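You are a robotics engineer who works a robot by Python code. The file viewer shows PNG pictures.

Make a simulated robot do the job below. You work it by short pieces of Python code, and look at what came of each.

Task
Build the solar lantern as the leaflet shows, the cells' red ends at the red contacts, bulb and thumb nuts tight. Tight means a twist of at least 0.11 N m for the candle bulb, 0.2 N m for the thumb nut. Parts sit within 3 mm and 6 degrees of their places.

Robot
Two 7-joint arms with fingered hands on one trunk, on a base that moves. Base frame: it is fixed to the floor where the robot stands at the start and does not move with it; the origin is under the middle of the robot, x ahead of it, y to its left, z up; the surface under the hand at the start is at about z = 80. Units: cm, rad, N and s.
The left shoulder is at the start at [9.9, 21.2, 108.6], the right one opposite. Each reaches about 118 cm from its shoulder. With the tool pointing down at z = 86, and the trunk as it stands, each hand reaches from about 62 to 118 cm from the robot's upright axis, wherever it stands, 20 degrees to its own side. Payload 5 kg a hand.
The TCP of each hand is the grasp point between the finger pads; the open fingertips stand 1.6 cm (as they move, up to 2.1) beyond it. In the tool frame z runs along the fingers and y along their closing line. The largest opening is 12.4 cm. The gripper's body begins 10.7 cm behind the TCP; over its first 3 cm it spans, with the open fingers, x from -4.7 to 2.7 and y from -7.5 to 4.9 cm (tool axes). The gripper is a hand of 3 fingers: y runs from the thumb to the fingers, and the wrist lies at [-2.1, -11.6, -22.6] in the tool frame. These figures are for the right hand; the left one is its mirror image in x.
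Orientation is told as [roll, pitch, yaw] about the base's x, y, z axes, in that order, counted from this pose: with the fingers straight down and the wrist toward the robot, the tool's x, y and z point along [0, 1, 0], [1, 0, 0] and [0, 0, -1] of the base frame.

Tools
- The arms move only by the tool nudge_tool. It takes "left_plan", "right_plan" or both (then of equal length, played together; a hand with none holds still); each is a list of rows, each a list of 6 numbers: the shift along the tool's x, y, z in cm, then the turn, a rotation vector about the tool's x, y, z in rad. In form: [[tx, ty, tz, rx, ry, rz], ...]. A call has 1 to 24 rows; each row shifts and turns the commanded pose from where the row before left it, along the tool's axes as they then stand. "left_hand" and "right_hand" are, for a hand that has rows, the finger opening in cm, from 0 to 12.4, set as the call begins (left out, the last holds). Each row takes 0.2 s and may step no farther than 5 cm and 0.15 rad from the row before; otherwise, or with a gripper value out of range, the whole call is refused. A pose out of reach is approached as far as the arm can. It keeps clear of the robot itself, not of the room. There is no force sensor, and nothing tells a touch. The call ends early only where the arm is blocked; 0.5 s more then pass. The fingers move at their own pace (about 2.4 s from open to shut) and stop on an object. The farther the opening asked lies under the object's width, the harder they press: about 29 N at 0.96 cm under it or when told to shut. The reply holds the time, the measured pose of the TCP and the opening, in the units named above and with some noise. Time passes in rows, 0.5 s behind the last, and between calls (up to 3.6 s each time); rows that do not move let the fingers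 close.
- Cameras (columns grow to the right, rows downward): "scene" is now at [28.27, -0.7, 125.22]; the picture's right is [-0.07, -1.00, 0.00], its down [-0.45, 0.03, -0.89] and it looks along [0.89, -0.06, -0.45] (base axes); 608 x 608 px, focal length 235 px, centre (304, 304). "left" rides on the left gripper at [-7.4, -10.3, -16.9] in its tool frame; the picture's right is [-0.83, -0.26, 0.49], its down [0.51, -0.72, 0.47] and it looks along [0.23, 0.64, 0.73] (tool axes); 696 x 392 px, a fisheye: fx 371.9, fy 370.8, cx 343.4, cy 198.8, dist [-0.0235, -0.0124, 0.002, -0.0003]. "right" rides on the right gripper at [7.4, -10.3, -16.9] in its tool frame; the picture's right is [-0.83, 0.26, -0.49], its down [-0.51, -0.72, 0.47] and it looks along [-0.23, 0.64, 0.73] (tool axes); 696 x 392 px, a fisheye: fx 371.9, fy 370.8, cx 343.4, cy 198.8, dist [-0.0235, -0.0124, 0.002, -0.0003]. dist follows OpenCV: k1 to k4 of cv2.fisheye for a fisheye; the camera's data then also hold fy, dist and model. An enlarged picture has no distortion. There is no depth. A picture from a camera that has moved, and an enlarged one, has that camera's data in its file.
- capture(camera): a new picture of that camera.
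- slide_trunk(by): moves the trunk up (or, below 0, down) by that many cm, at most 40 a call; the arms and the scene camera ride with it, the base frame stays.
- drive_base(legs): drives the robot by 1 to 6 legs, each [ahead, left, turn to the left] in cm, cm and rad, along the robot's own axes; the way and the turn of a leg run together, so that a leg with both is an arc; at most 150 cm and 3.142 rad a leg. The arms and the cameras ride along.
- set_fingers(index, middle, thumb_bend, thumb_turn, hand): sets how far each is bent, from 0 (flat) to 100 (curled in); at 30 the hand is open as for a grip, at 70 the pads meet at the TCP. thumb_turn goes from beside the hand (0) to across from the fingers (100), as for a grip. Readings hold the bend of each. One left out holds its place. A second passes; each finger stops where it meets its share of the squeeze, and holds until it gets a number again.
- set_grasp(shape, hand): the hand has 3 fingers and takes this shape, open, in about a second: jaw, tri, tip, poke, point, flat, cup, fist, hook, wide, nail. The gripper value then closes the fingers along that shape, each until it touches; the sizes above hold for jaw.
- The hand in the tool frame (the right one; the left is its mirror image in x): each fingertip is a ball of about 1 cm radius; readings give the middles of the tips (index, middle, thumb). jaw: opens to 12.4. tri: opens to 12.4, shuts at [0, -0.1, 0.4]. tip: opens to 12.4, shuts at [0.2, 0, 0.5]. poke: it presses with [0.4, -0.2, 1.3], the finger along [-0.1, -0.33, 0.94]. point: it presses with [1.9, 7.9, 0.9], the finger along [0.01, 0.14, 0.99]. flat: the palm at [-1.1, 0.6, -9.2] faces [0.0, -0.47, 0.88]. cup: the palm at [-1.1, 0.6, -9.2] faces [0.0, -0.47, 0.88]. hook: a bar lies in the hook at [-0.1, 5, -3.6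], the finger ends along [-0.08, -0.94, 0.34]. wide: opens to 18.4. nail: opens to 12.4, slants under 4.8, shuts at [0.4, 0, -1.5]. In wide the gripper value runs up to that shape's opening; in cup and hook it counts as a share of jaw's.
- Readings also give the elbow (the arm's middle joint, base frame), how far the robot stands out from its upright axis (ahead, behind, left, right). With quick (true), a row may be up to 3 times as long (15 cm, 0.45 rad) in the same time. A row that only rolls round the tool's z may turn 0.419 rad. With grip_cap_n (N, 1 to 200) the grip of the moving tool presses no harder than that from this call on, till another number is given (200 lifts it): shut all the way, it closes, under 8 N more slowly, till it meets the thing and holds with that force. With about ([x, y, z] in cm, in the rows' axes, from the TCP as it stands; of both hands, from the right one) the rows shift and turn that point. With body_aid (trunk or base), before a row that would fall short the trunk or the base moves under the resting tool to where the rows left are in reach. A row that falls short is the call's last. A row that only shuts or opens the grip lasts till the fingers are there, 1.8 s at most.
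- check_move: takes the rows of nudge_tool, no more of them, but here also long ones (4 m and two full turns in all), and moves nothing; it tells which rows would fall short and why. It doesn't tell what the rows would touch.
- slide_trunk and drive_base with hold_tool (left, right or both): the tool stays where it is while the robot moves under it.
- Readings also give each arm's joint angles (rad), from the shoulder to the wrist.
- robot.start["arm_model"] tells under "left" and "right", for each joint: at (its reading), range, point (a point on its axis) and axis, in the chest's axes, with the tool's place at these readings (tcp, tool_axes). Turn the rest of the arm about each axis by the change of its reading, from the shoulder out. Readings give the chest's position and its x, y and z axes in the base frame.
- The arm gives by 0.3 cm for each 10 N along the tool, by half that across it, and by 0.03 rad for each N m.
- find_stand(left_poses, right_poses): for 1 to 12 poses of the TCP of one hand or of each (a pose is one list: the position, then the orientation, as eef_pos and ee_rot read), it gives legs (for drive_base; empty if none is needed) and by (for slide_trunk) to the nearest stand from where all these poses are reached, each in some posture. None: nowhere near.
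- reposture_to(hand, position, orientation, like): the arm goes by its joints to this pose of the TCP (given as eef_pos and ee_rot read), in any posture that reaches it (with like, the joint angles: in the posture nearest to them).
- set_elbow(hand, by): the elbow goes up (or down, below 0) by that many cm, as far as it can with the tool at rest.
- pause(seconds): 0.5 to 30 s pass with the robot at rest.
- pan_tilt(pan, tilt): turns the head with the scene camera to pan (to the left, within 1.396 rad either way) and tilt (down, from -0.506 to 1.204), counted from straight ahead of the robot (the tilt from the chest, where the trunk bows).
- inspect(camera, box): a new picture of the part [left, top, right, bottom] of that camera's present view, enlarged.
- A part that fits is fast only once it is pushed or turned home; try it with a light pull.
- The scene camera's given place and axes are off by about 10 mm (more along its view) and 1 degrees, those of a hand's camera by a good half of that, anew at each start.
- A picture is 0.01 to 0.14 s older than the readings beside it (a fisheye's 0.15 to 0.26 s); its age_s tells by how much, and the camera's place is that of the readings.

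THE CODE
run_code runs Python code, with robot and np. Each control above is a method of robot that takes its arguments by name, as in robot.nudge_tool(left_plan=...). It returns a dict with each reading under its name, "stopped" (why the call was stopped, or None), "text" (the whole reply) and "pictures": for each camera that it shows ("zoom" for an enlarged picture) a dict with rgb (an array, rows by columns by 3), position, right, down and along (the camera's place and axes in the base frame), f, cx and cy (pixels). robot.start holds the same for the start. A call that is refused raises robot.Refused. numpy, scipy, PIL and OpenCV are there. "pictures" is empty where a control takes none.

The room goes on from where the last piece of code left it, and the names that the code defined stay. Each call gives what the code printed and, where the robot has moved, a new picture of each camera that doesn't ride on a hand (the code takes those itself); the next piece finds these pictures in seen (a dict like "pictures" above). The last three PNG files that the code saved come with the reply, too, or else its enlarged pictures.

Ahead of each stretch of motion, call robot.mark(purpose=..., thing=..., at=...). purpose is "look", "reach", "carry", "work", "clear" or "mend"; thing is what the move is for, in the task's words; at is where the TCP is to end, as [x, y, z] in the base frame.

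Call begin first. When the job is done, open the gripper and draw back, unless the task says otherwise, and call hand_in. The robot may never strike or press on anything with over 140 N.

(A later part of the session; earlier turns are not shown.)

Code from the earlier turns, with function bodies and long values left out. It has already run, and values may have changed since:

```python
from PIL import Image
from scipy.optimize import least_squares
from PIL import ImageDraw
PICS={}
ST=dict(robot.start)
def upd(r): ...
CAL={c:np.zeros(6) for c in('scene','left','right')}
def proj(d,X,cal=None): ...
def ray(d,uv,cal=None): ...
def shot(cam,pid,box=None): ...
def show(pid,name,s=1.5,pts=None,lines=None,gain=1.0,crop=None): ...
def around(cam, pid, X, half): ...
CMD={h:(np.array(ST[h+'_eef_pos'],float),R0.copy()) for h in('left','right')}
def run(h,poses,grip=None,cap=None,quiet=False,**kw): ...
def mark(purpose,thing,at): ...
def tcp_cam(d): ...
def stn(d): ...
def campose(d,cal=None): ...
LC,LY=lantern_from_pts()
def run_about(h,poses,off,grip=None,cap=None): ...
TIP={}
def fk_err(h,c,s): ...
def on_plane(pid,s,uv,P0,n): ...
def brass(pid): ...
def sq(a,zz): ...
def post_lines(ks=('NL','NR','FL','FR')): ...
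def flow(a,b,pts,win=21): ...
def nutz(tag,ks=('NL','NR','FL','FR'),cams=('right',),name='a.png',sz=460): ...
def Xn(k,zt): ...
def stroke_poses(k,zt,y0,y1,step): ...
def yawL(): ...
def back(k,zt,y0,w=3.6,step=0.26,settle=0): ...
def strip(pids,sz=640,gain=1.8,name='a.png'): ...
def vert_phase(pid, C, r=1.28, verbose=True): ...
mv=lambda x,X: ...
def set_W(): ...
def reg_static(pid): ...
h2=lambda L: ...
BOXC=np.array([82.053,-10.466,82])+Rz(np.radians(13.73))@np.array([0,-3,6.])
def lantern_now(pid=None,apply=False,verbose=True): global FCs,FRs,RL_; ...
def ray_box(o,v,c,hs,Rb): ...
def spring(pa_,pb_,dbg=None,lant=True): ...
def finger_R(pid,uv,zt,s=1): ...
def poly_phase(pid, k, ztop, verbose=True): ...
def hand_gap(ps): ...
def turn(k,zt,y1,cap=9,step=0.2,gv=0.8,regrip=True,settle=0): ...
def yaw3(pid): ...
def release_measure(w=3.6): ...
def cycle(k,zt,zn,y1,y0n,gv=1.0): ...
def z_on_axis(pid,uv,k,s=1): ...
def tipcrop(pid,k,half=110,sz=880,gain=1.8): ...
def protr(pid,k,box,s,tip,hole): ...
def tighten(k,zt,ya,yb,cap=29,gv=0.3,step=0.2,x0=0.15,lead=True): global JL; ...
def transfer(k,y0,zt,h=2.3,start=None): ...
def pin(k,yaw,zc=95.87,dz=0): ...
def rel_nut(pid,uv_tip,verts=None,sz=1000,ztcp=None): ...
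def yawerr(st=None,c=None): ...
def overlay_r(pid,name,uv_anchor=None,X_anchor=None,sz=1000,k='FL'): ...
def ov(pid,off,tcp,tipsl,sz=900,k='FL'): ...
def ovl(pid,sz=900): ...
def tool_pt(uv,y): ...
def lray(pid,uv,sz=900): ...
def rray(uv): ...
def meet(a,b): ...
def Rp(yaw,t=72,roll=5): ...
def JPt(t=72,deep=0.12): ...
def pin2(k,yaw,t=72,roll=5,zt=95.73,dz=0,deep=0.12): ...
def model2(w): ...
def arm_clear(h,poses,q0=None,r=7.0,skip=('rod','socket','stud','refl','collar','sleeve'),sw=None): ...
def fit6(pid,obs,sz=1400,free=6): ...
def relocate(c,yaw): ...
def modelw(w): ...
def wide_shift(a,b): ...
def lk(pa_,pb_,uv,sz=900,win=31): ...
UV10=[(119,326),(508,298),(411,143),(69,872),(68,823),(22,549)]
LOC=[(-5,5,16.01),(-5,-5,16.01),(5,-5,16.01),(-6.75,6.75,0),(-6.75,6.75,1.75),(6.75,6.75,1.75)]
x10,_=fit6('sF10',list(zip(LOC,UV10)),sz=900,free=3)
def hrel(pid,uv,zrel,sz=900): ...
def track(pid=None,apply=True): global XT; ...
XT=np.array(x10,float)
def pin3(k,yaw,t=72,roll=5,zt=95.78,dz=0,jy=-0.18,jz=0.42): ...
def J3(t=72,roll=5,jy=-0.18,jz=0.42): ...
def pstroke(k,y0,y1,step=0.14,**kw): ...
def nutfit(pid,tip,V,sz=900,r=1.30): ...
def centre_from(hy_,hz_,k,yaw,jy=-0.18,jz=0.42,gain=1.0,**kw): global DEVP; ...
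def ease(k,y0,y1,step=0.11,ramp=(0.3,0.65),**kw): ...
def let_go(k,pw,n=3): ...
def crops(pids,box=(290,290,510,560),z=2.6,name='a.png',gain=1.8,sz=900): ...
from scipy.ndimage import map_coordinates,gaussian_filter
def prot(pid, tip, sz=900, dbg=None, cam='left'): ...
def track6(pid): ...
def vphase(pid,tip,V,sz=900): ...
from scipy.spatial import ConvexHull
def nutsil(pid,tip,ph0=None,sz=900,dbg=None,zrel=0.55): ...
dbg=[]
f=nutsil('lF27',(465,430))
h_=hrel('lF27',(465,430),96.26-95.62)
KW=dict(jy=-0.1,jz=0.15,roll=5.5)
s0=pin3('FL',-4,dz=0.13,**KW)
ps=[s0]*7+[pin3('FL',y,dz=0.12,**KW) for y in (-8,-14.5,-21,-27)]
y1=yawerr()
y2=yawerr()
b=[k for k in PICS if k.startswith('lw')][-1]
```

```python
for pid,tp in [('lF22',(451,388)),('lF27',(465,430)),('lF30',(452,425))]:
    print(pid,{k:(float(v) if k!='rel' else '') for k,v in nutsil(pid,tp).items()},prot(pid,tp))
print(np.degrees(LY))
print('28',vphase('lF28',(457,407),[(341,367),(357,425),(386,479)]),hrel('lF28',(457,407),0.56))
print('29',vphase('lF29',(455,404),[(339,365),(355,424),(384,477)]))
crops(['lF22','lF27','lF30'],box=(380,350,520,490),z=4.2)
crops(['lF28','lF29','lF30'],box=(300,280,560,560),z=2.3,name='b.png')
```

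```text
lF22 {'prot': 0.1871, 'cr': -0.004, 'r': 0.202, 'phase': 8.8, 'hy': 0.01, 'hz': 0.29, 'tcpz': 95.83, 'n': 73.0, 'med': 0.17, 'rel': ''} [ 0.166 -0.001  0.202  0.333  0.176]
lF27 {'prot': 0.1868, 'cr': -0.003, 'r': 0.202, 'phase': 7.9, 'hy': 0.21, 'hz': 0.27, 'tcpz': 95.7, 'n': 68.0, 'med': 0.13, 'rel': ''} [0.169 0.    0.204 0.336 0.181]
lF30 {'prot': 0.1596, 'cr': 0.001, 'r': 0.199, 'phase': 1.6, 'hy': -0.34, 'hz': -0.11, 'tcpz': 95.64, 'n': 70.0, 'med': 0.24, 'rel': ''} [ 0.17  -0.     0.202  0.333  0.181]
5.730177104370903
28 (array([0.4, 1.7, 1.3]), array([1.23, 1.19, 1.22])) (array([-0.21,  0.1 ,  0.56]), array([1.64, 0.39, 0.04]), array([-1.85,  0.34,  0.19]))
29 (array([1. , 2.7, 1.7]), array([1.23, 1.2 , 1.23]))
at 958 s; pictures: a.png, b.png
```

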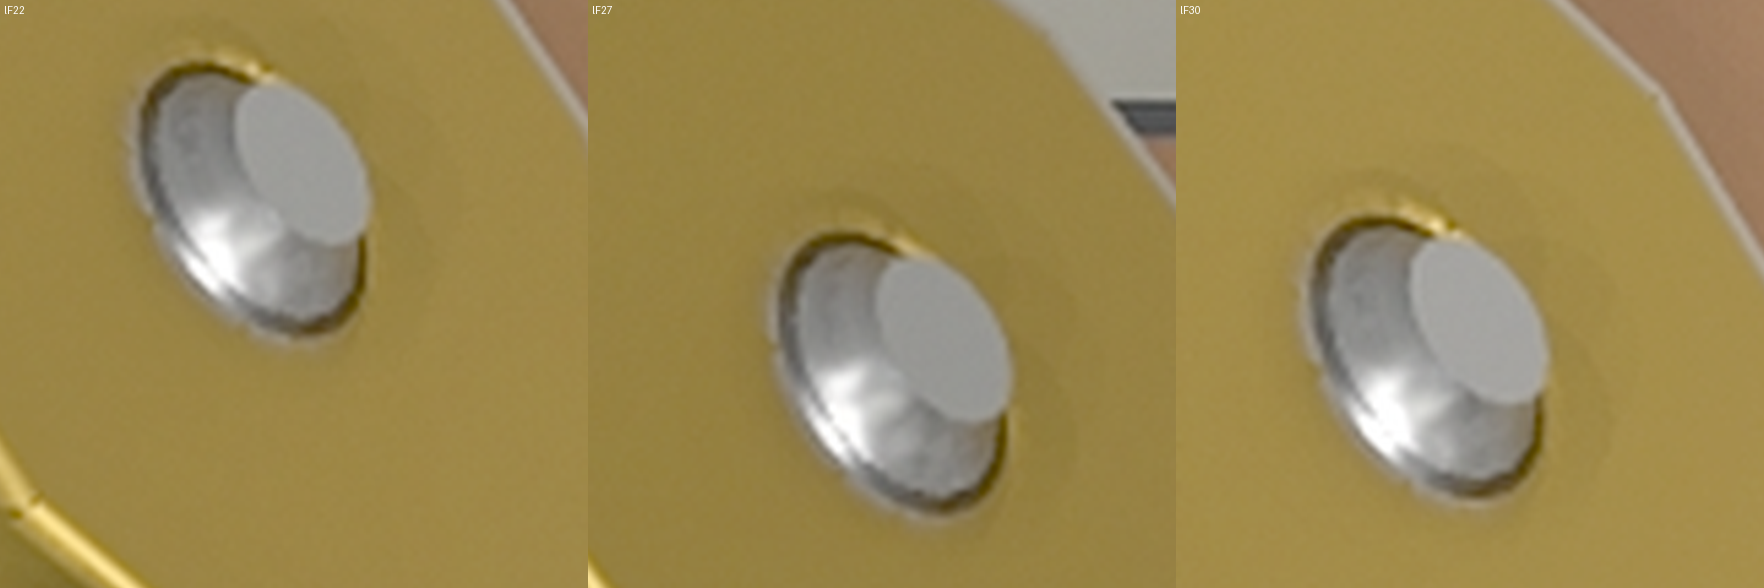

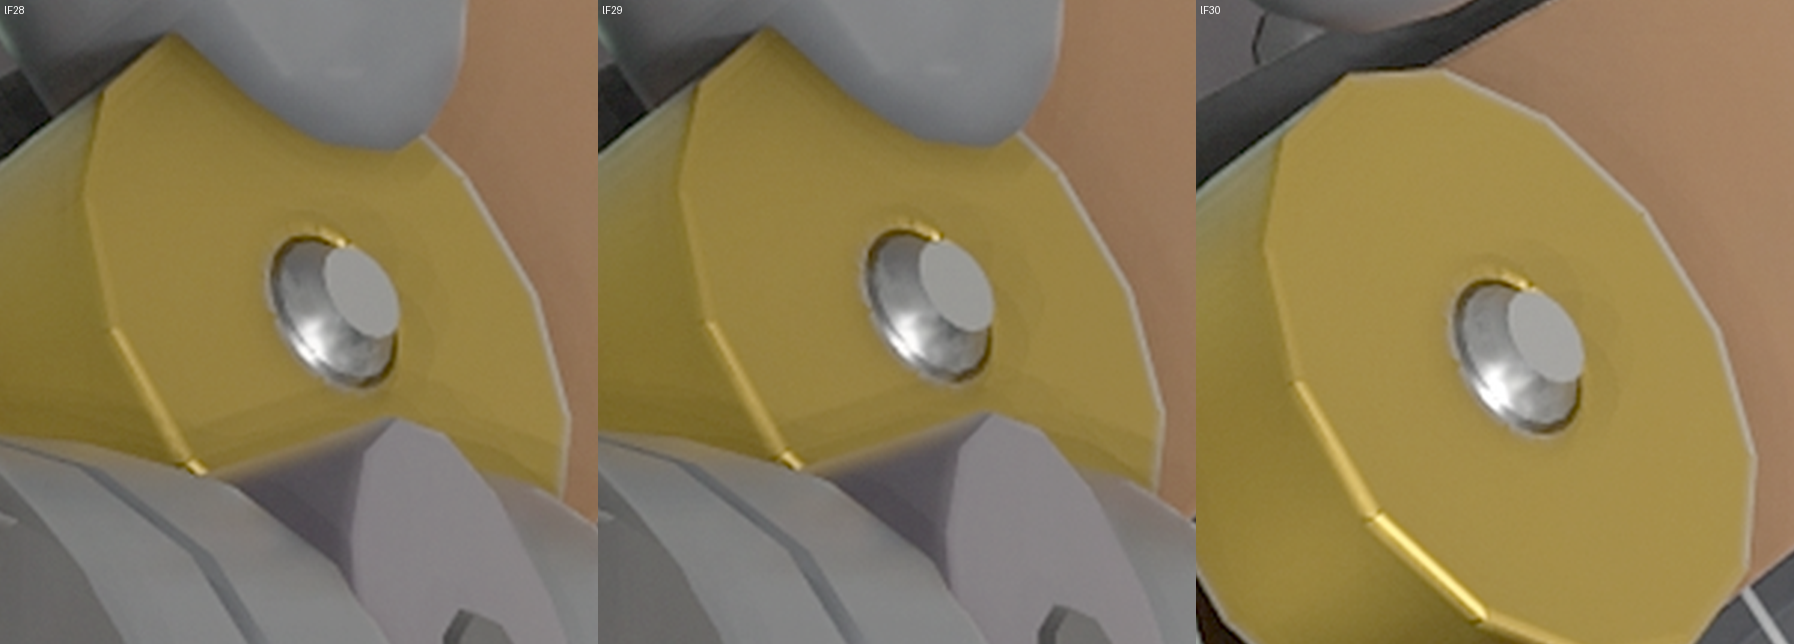

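```python
for k in TIP:
    around('right','rq'+k,np.array([*TIP[k][:2],95.9]),30 if k!='NR' else 50)
for k in ('FR','NR'):
    around('left','lq'+k,np.array([*TIP[k][:2],96.0]),45)
strip(['rqFL','rqNL','rqFR'],sz=640,name='a.png'); strip(['rqNR','lqFR','lqNR'],sz=640,name='b.png')
```

```text
at 958 s; pictures: a.png, b.png
```

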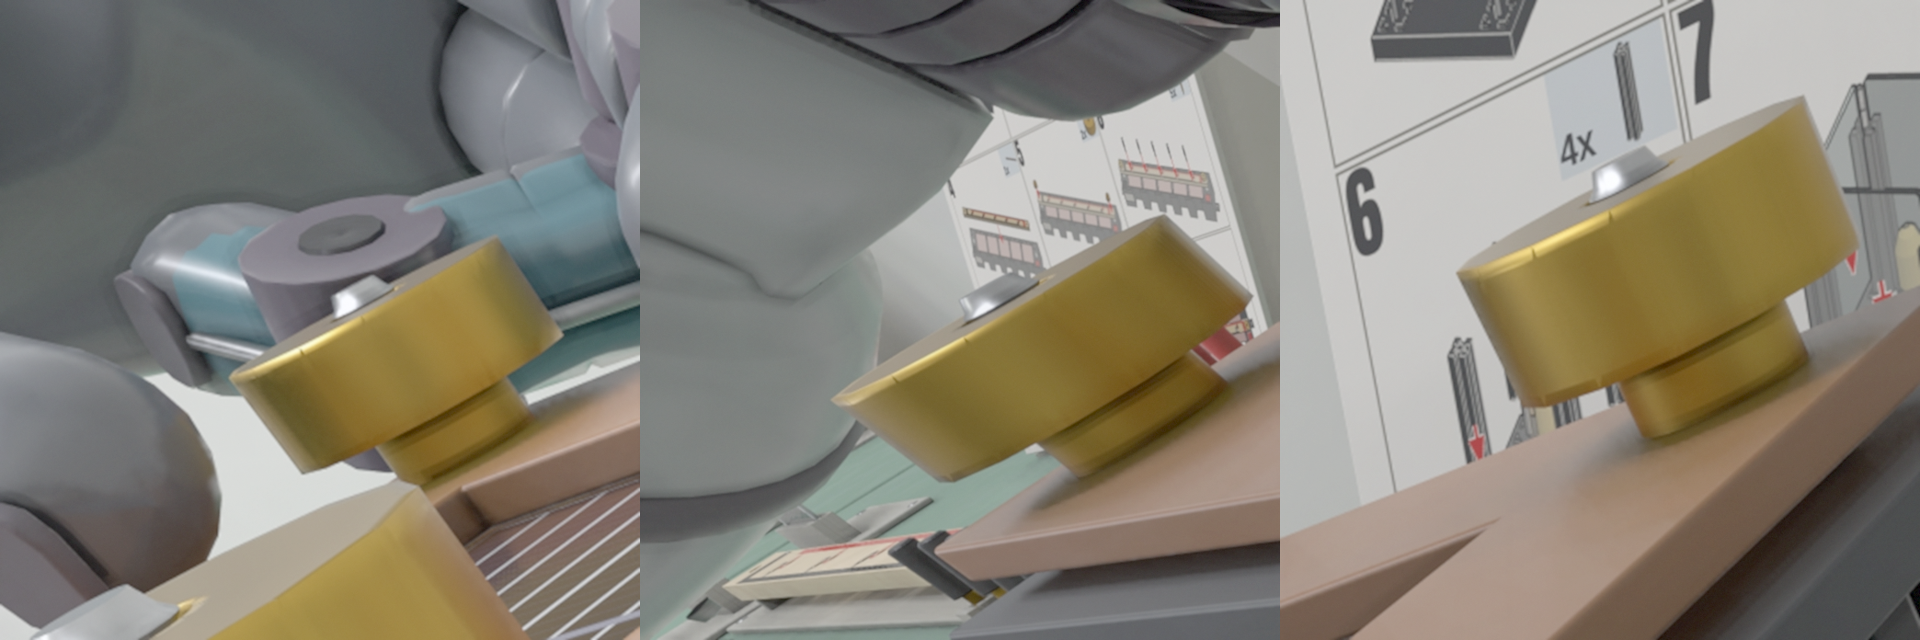

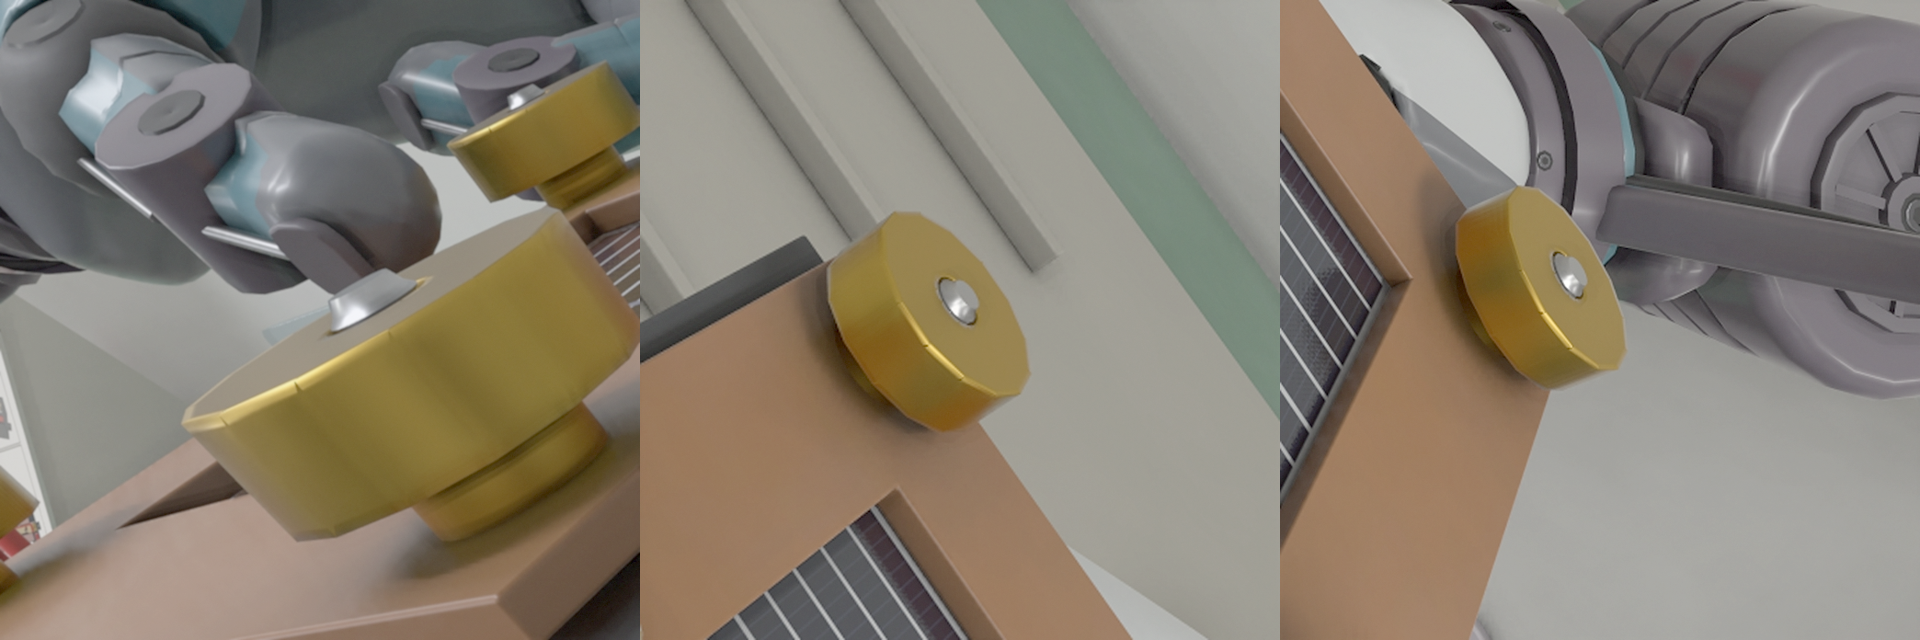

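```python
def side(pid,k,uvtip,sz=640,W_=0.62,H0=-0.45,H1=0.15,sc=760):
    d=PICS[pid]; o=campose(d)[0]; s=sz/d['rgb'].shape[1]; oo,v=ray(d,np.array(uvtip)/s); D=np.linalg.norm((TIP[k]-o)[:2]); T=o+v*D/np.linalg.norm(v[:2])
    f=np.r_[v[:2]/np.linalg.norm(v[:2]),0]; e=np.array([f[1],-f[0],0]); xs=np.arange(-W_,W_,1/sc); zs=np.arange(H1,H0,-1/sc)
    q=proj(d,T+xs[None,:,None]*e+zs[:,None,None]*np.array([0,0,1.]))-0.5
    im=np.stack([map_coordinates(d['rgb'][...,i].astype(float),[q[...,1],q[...,0]],order=3) for i in range(3)],-1)
    el=(o[2]-T[2])/D; return im,xs,zs,el,D,T
out=[]
for pid,k,uv in [('rqFL','FL',(353,285)),('rqNL','NL',(990-640,287)),('rqFR','FR',(1620-1280,158)),('rqNR','NR',(360,285))]:
    im,xs,zs,el,D,T=side(pid,k,uv); print(k,'el',round(el,4),'D',round(D,1),T.round(2))
    a=Image.fromarray((255*(im.clip(0,255)/255)**(1/1.8)).astype(np.uint8)); dr=ImageDraw.Draw(a)
    for z in np.arange(0.1,-0.45,-0.05): y=(0.15-z)*760; dr.line([0,y,14,y],fill=(255,0,0)); dr.text((16,y-5),'%.2f'%z,fill=(255,0,0))
    dr.text((400,4),k,fill=(255,0,0)); out.append(np.array(a))
Image.fromarray(np.vstack([np.hstack(out[:2]),np.hstack(out[2:])])).save('a.png')
```

```text
FL el 0.037 D 25.2 [85.64 -1.5  96.29]
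NL el 0.0477 D 20.5 [75.65 -2.37 96.24]
FR el 0.0501 D 18.5 [ 86.56 -11.53  96.3 ]
NR el 0.0848 D 11.3 [ 76.61 -12.37  96.27]
at 958 s; pictures: a.png
```

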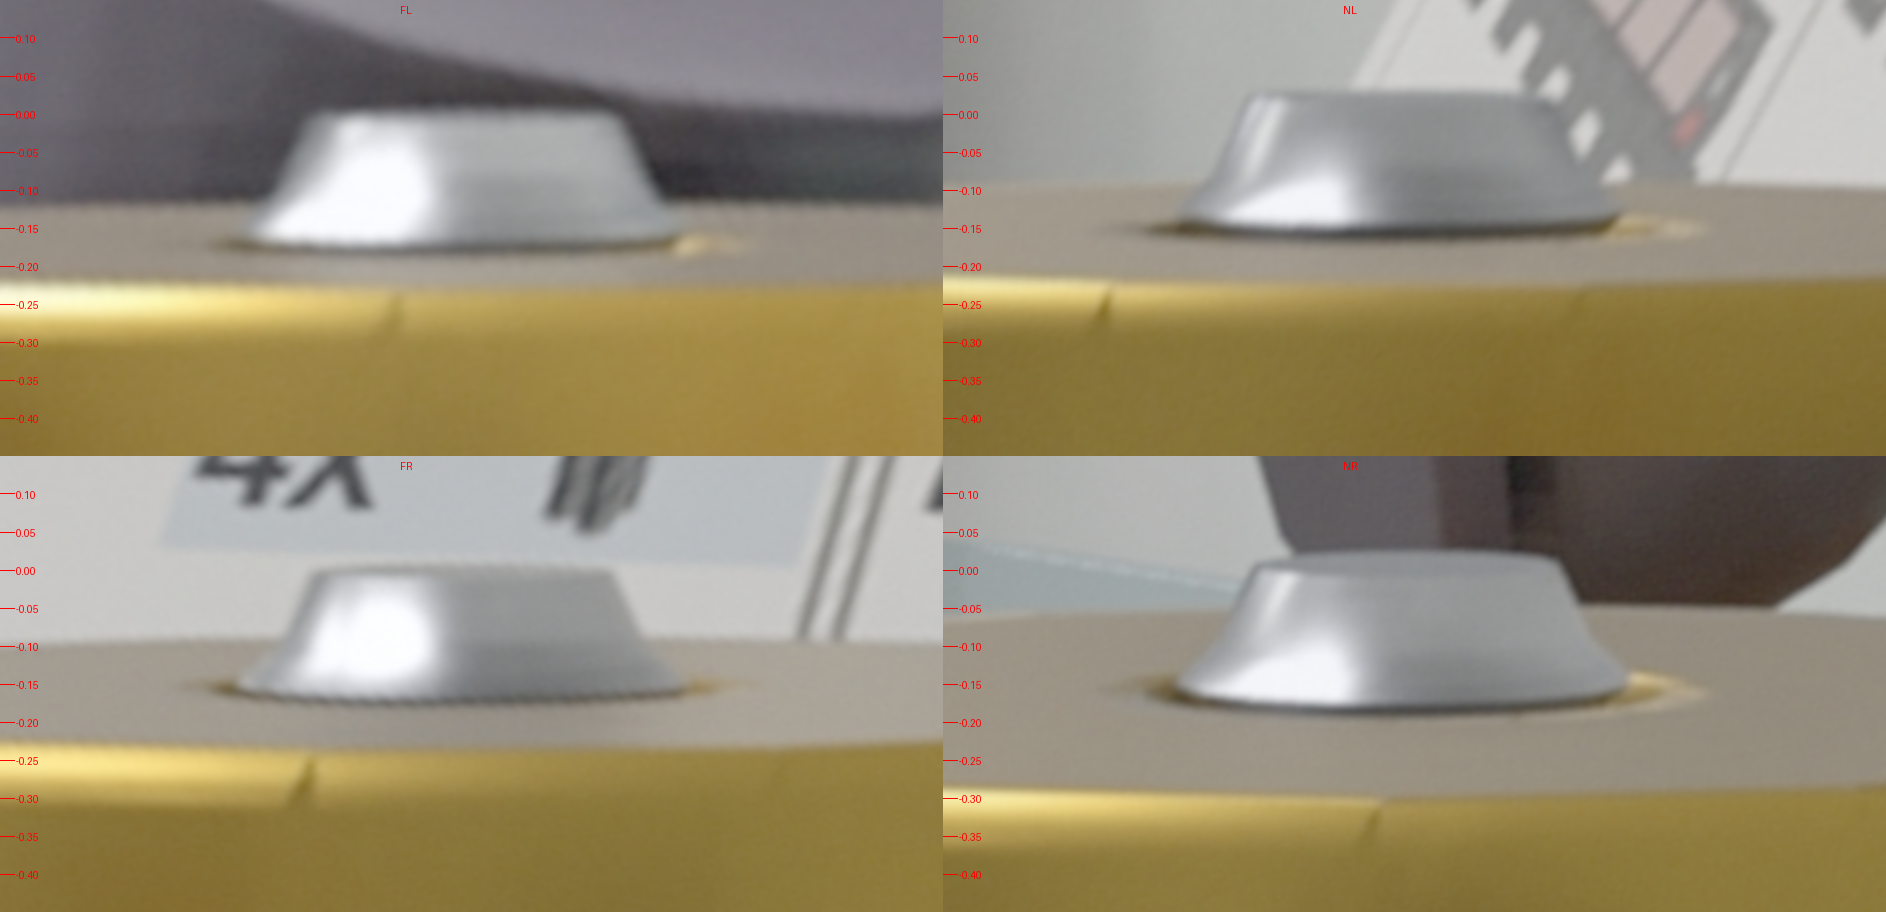

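```python
def prot_side(pid,k,uvtip,sz=640):
    im,xs,zs,el,D,T=side(pid,k,uvtip,sz); L=gaussian_filter(np.sqrt(im.clip(1,255)),(2,6,0)); G=np.linalg.norm(np.gradient(L,axis=0),axis=2)
    def edge(x0,x1,z0,z1):
        m=(xs>x0)&(xs<x1); mz=(zs>z0)&(zs<z1); g=G[mz][:,m]; z=zs[mz]; j=g.argmax(0); w=12; out=[]
        for c,jj in enumerate(j):
            a=max(jj-w,0); ww=(g[a:jj+w+1,c]-0.5*g[jj,c]).clip(0); out.append((ww@z[a:jj+w+1])/ww.sum())
        return np.median(out)
    top=edge(-0.1,0.1,-0.025,0.07)-0.2*el; e2=el+0.17/D; rr=np.sqrt(1.255**2-0.48**2); zc=top-0.168
    fo=e2*rr*D/(D+rr); no=e2*rr*D/(D-rr)
    far=[edge(a,b,zc+fo-0.03,zc+fo+0.035) for a,b in((-0.56,-0.4),(0.4,0.56))]; near=[edge(a,b,zc-no-0.028,zc-no+0.025) for a,b in((-0.56,-0.4),(0.4,0.56))]
    f,n=np.mean(far),np.mean(near); return round(top-(f*no+n*fo)/(fo+no),4),round((f-n)/(fo+no),2)
for pid,k,uv in [('rqFL','FL',(353,285)),('rqNL','NL',(350,287)),('rqFR','FR',(340,158)),('rqNR','NR',(360,285))]: print(k,prot_side(pid,k,uv))
h_=hrel('lF30',(452,425),96.26-95.69); print(h_[0]); centre_from((h_[0][0]-0.34)/2,(h_[0][1]-0.11)/2,'FL',-27,gain=0.5)
KW=dict(jy=-0.12,jz=0.02,roll=5.5)
ps=ease('FL',-27,-2,step=0.12,ramp=(0.5,),dz=0.14,**KW)
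mark('work','thumb nut',ps[-1][0]); r=run_about('left',ps,J3(**KW))
track(); around('left','lF31',np.array([*TIP['FL'][:2],96.2]),70); strip(['lF31'],sz=900)
```

```text
FL (np.float64(0.1668), np.float64(1.05))
NL (np.float64(0.1736), np.float64(0.95))
FR (np.float64(0.1553), np.float64(1.01))
NR (np.float64(0.1676), np.float64(1.01))
[-0.29 -0.06  0.57]
  DEVP [-0.21  0.35] -> [-0.23  0.17]
left t 959.0 pos [85.53 -1.4  95.73] err [-0.184  0.175 -0.154] rot err(deg) [-0.192  0.005  0.987] w 3.86 stopped None
  lantern moved [-0.    0.01  0.13] n 9 med 0.15
at 959 s; pictures: scene, a.png
```

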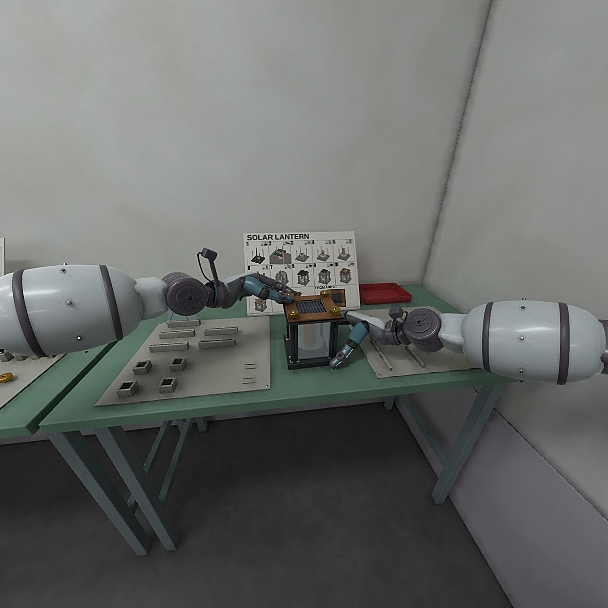

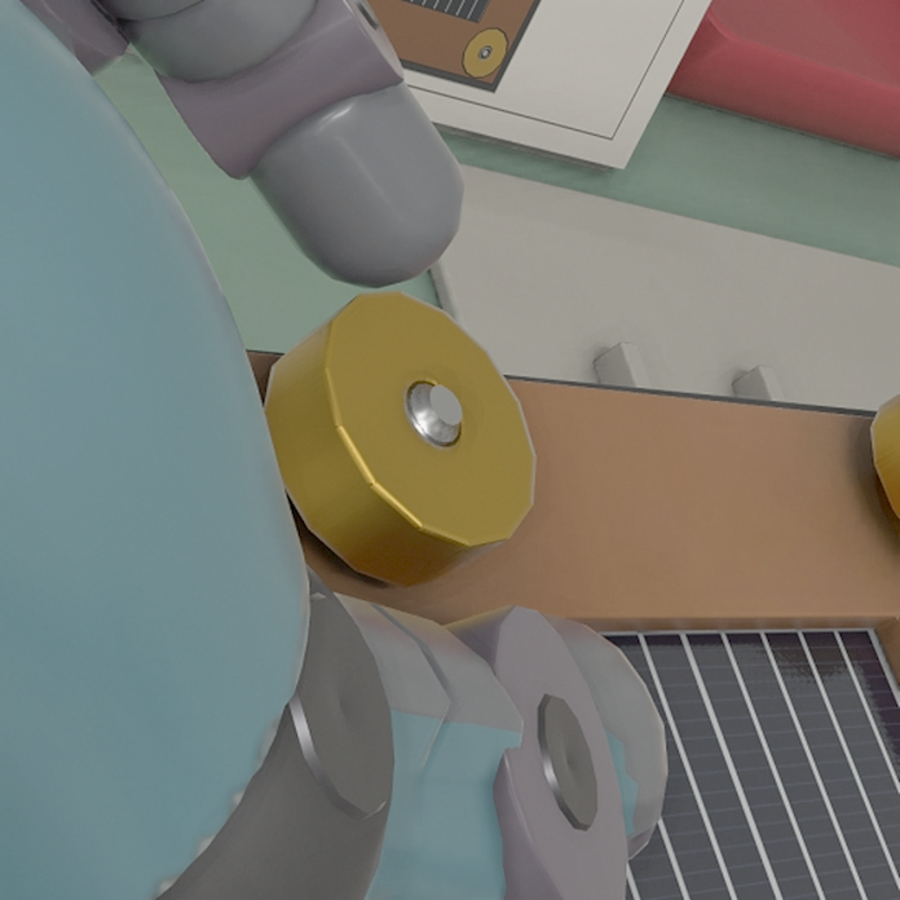

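```python
f=nutsil('lF31',(447,404)); print({k:(float(v) if k!='rel' else '') for k,v in f.items()},hrel('lF31',(447,404),96.26-95.71)[0],np.degrees(LY))
for pid,tp,z in [('lF10',(472,431),95.76),('lF14',(440,402),95.6),('lF16',(463,413),95.59),('lF19',(451,421),95.73),('lF20',(457,425),95.73),('lF21',(441,400),95.71),('lF22',(451,388),95.71),('lF23',(462,421),95.72),('lF24',(471,417),95.6),('lF27',(465,430),95.63),('lF28',(457,407),95.69),('lF30',(452,425),95.69)]:
    print(pid,hrel(pid,tp,96.26-z))
```

```text
{'prot': 0.1924, 'cr': -0.002, 'r': 0.202, 'phase': 2.8, 'hy': -0.01, 'hz': 0.11, 'tcpz': 95.92, 'n': 70.0, 'med': 0.2, 'rel': ''} [-0.13 -0.08  0.55] 5.8561191747974
lF10 (array([-0.04,  0.31,  0.5 ]), array([ 2.93,  0.39, -0.38]), array([-3.02,  0.31,  0.17]))
lF14 (array([-0.3 ,  0.03,  0.66]), array([ 2.93,  0.39, -0.37]), array([-2.82,  0.39,  0.22]))
lF16 (array([-0.22, -0.  ,  0.67]), array([ 2.84,  0.56, -0.15]), array([-3.02,  0.37,  0.13]))
lF19 (array([-0.15,  0.4 ,  0.53]), array([ 3.02,  0.44, -0.25]), array([-2.92,  0.34,  0.22]))
lF20 (array([-0.13,  0.32,  0.53]), array([ 1.92,  0.36, -0.14]), array([-2.15,  0.33,  0.08]))
lF21 (array([-0.09,  0.36,  0.55]), array([1.68, 0.46, 0.06]), array([-1.68,  0.3 ,  0.08]))
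lF22 (array([-0.07,  0.16,  0.55]), array([ 2.93,  0.43, -0.3 ]), array([-3.06,  0.42,  0.06]))
lF23 (array([-0.22,  0.02,  0.54]), array([ 2.93,  0.42, -0.31]), array([-3.05,  0.42,  0.07]))
lF24 (array([-0.08,  0.31,  0.66]), array([ 1.65,  0.32, -0.05]), array([-1.73,  0.23,  0.09]))
lF27 (array([0.18, 0.22, 0.63]), array([ 3.04,  0.44, -0.47]), array([-2.98,  0.44,  0.3 ]))
lF28 (array([-0.22,  0.09,  0.57]), array([1.64, 0.39, 0.04]), array([-1.85,  0.34,  0.19]))
lF30 (array([-0.29, -0.06,  0.57]), array([ 2.94,  0.38, -0.35]), array([-3.03,  0.4 ,  0.11]))
at 959 s; pictures: none, as the robot has not moved
```

```python
def firm(k,y0,y1,cap=29,gv=0.3,lead=7,dz=0.12,tag='',**kw):
    n=int(np.ceil(np.radians(y0-y1)/0.125+0.4)); w=np.ones(n); w[0]=0.6
    ps=[pin3(k,y0,dz=dz+0.015,**kw)]*lead+[pin3(k,y,dz=dz,**kw) for y in y0+(y1-y0)*np.cumsum(w)/w.sum()]
    mark('work','thumb nut',ps[-1][0]); r=run_about('left',ps,J3(**{a:b for a,b in kw.items()}),grip=gv,cap=cap)
    print(ST['left_fingertips'],yawerr(),'R',ST['right_width'],ST['right_eef_pos'],ST['right_fingertips'])
    shot('left','l'+tag+'w'); around('left','l'+tag,np.array([*TIP[k][:2],96.2]),70); around('right','r'+tag,np.array([*TIP[k][:2],95.6]),35)
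    around('scene','s'+tag,BOXC,48); track6('s'+tag); strip(['r'+tag,'l'+tag],sz=900)
firm('FL',-2,-28,tag='F32',**KW)
```

```text
left t 963.0 pos [85.17 -1.46 96.34] err [-0.52   0.154  0.476] rot err(deg) [-0.073 -0.22   0.953] w 0.66 stopped None
[[-0.62, 0.17, 0.1], [1.35, -0.37, -5.94], [0.11, -1.34, 0.3]] [0.797 0.953] R 13.27 [81.33, -11.29, 82.2] [[0.74, 7.41, 0.25], [-1.62, 7.61, 0.24], [0.04, -7.56, -0.06]]
  pose change [-0.56  1.34  4.38  0.76  5.77  0.66] n 6 med 0.26
at 963 s; pictures: scene, a.png
```

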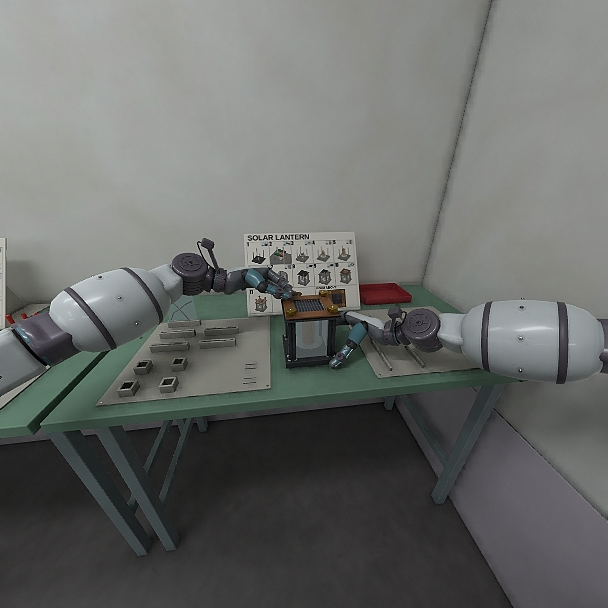

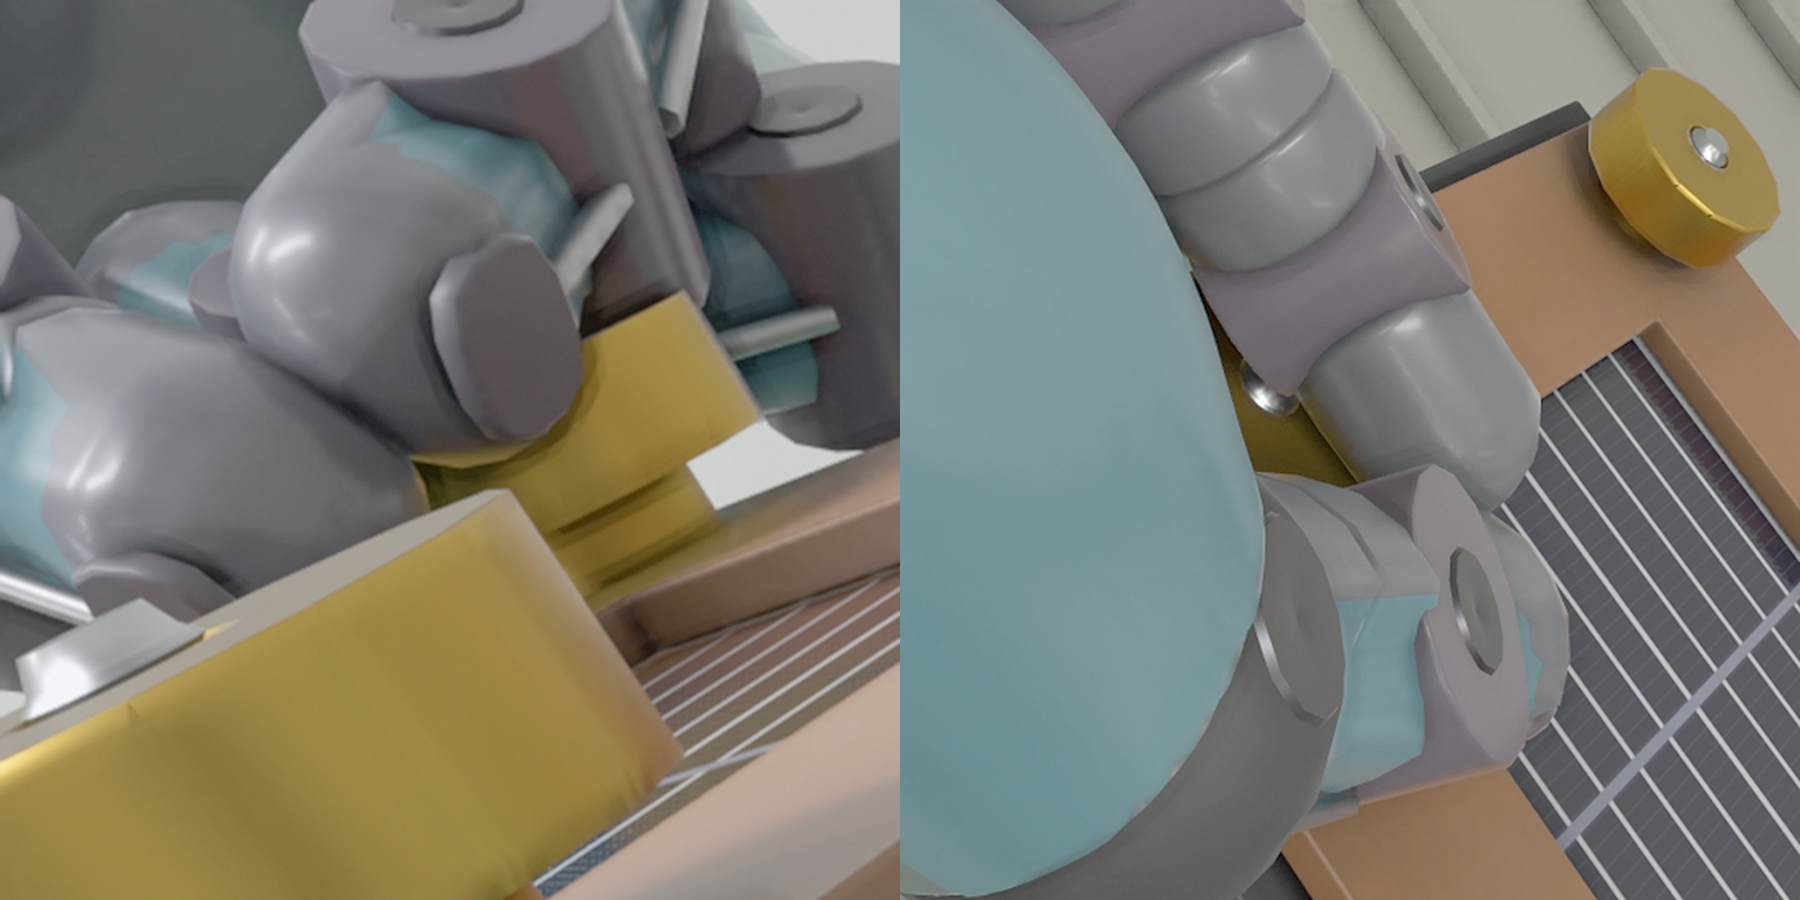

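```python
around('scene','sF33',BOXC+np.array([0,1.5,0]),58)
Image.fromarray((255*(PICS['sF33']['rgb']/255.)**(1/1.8)).astype(np.uint8)).resize((1300,1300),Image.BICUBIC).save('a.png')
shot('right','rF33'); show('rF33','b.png',s=2,gain=1.8)
print(fk_err('left',CMD['left'],ST),fk_err('right',CMD['right'],ST))
```

```text
(array([-0.605, -0.01 ,  0.371]), array([-0.05 , -0.393,  0.797])) (array([ 0.033, -0.155,  0.02 ]), array([ 0.186,  0.754, -0.884]))
at 963 s; pictures: a.png, b.png
```

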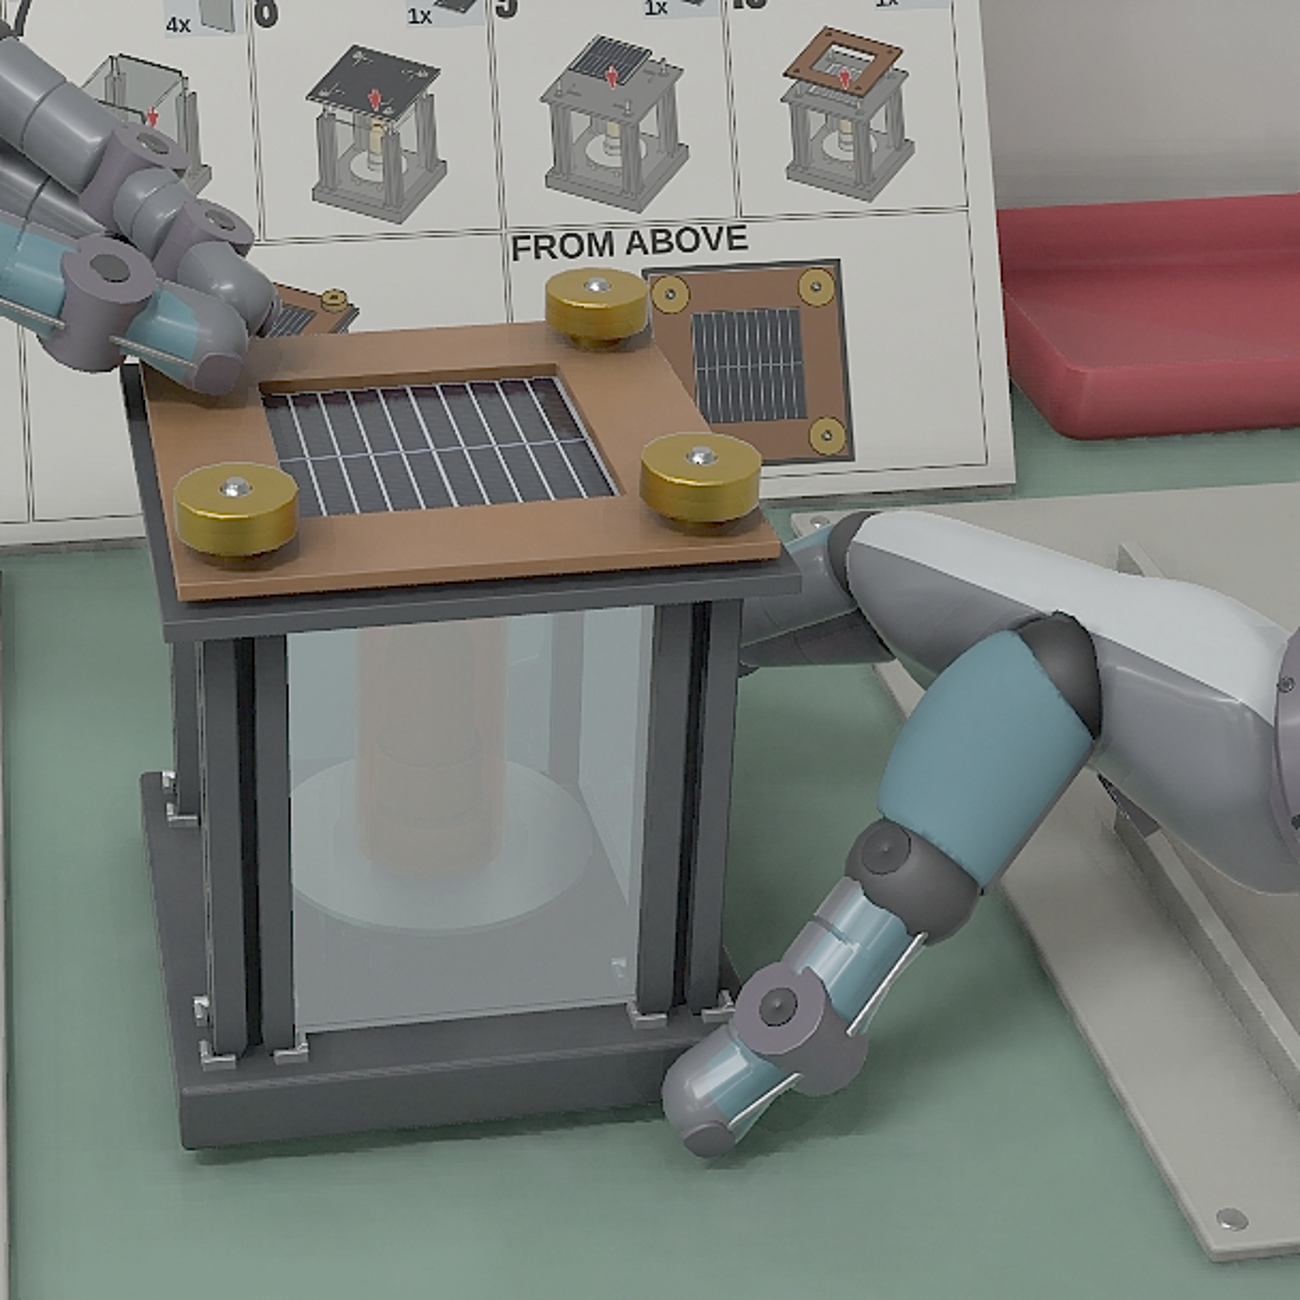

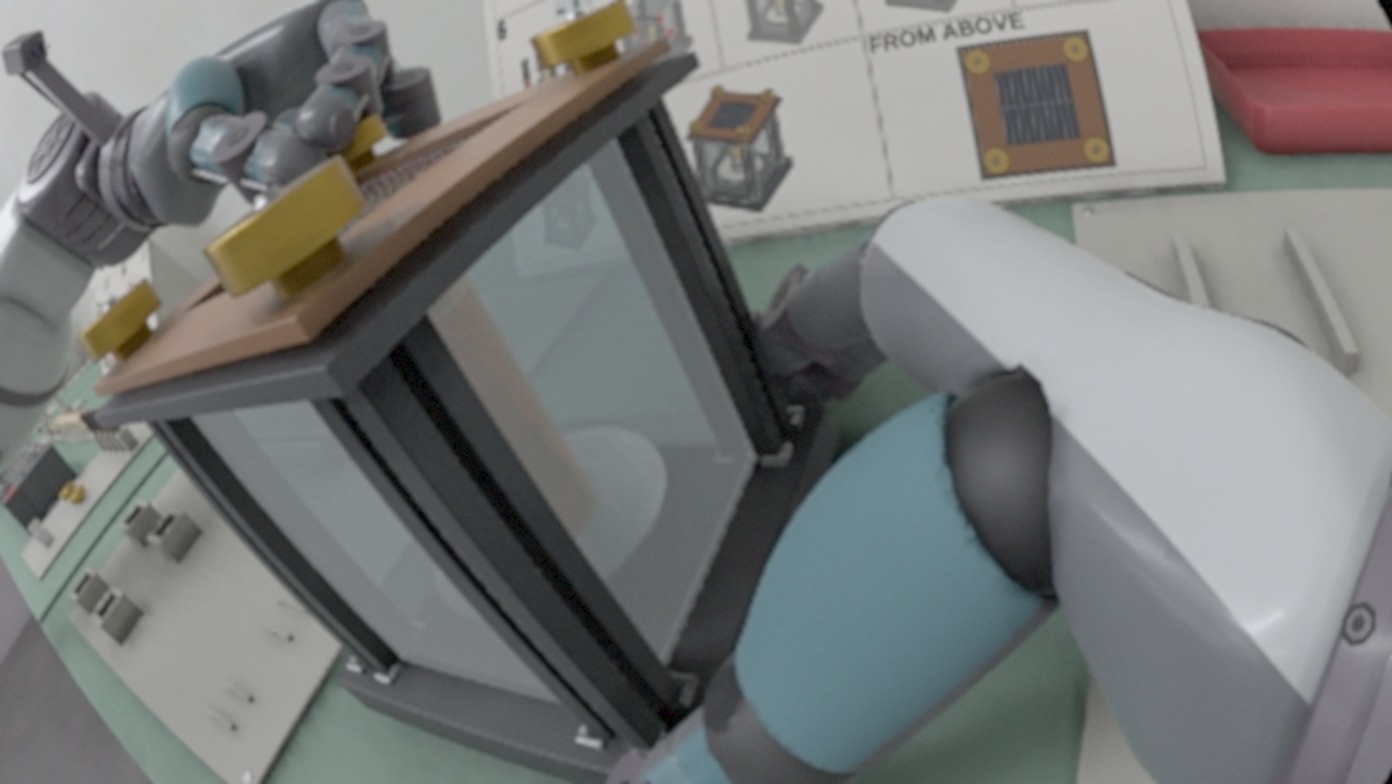

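```python
CAL[stn(PICS['sF33'])]=CAL[stn(PICS['sF32'])]
obs=list(zip(LOC,[(235,481),(701,450),(596,280),(185,1150),(181,1090),(142,775)]))
print(fit6('sF33',obs,sz=1300)); print('ref',fit6('sF10',list(zip(LOC,UV10)),sz=900)[0],x10,XT)
print(hrel('lF32',(375,395),0.0))
```

```text
(array([81.34, -6.39,  4.84, -0.06, -0.28,  2.12]), array([ 0.5, -0.6, -1.2, -0.7,  0.4,  1.3, -0.4,  1.8,  1. , -0. , -0.1, -1.9]))
ref [81.65 -7.95  5.11 -0.29  0.02  0.18] [81.27 -7.92  5.08] [81.034 -6.877  5.594]
(array([ 0.26, -1.25,  0.  ]), array([0.23, 0.28, 0.54]), array([-1.34,  0.29, -0.07]))
at 963 s; pictures: none, as the robot has not moved
```

```python
p_,R_=CMD['left']; mark('mend','thumb nut',p_+[0,0,1.3])
r=run('left',[(p_+[-0.15,0,0.4],R_),(p_+[-0.25,0.05,0.8],R_),(p_+[-0.25,0.15,1.15],R_),(p_+[-0.25,0.25,1.3],R_),(p_+[-0.25,0.3,1.3],R_)],grip=3.9)
print(ST['left_fingertips'],'R',ST['right_width'],ST['right_eef_pos'],ST['right_fingertips'])
around('scene','sF34',BOXC+np.array([0,1.5,0]),58); around('scene','sF35',BOXC,48); reg_static('sF35'); CAL[stn(PICS['sF34'])]=CAL[stn(PICS['sF35'])]
Image.fromarray((255*(PICS['sF34']['rgb']/255.)**(1/1.8)).astype(np.uint8)).resize((1300,1300),Image.BICUBIC).save('a.png')
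around('left','lF34',np.array([TIP['FL'][0],TIP['FL'][1]+0.5,96.2]),70); strip(['lF34'],sz=900,name='b.png')
```

```text
left t 964.5 pos [85.32 -1.06 97.03] err [-0.12   0.254 -0.134] rot err(deg) [-0.122 -0.065  0.964] w 4.31 stopped None
[[-0.1, 3.0, 0.51], [1.25, -0.49, -5.66], [0.05, -3.09, 0.19]] R 13.03 [81.27, -11.41, 82.06] [[0.8, 7.26, 0.3], [-1.49, 7.57, 0.27], [-0.05, -7.74, 0.02]]
at 965 s; pictures: scene, a.png, b.png
```

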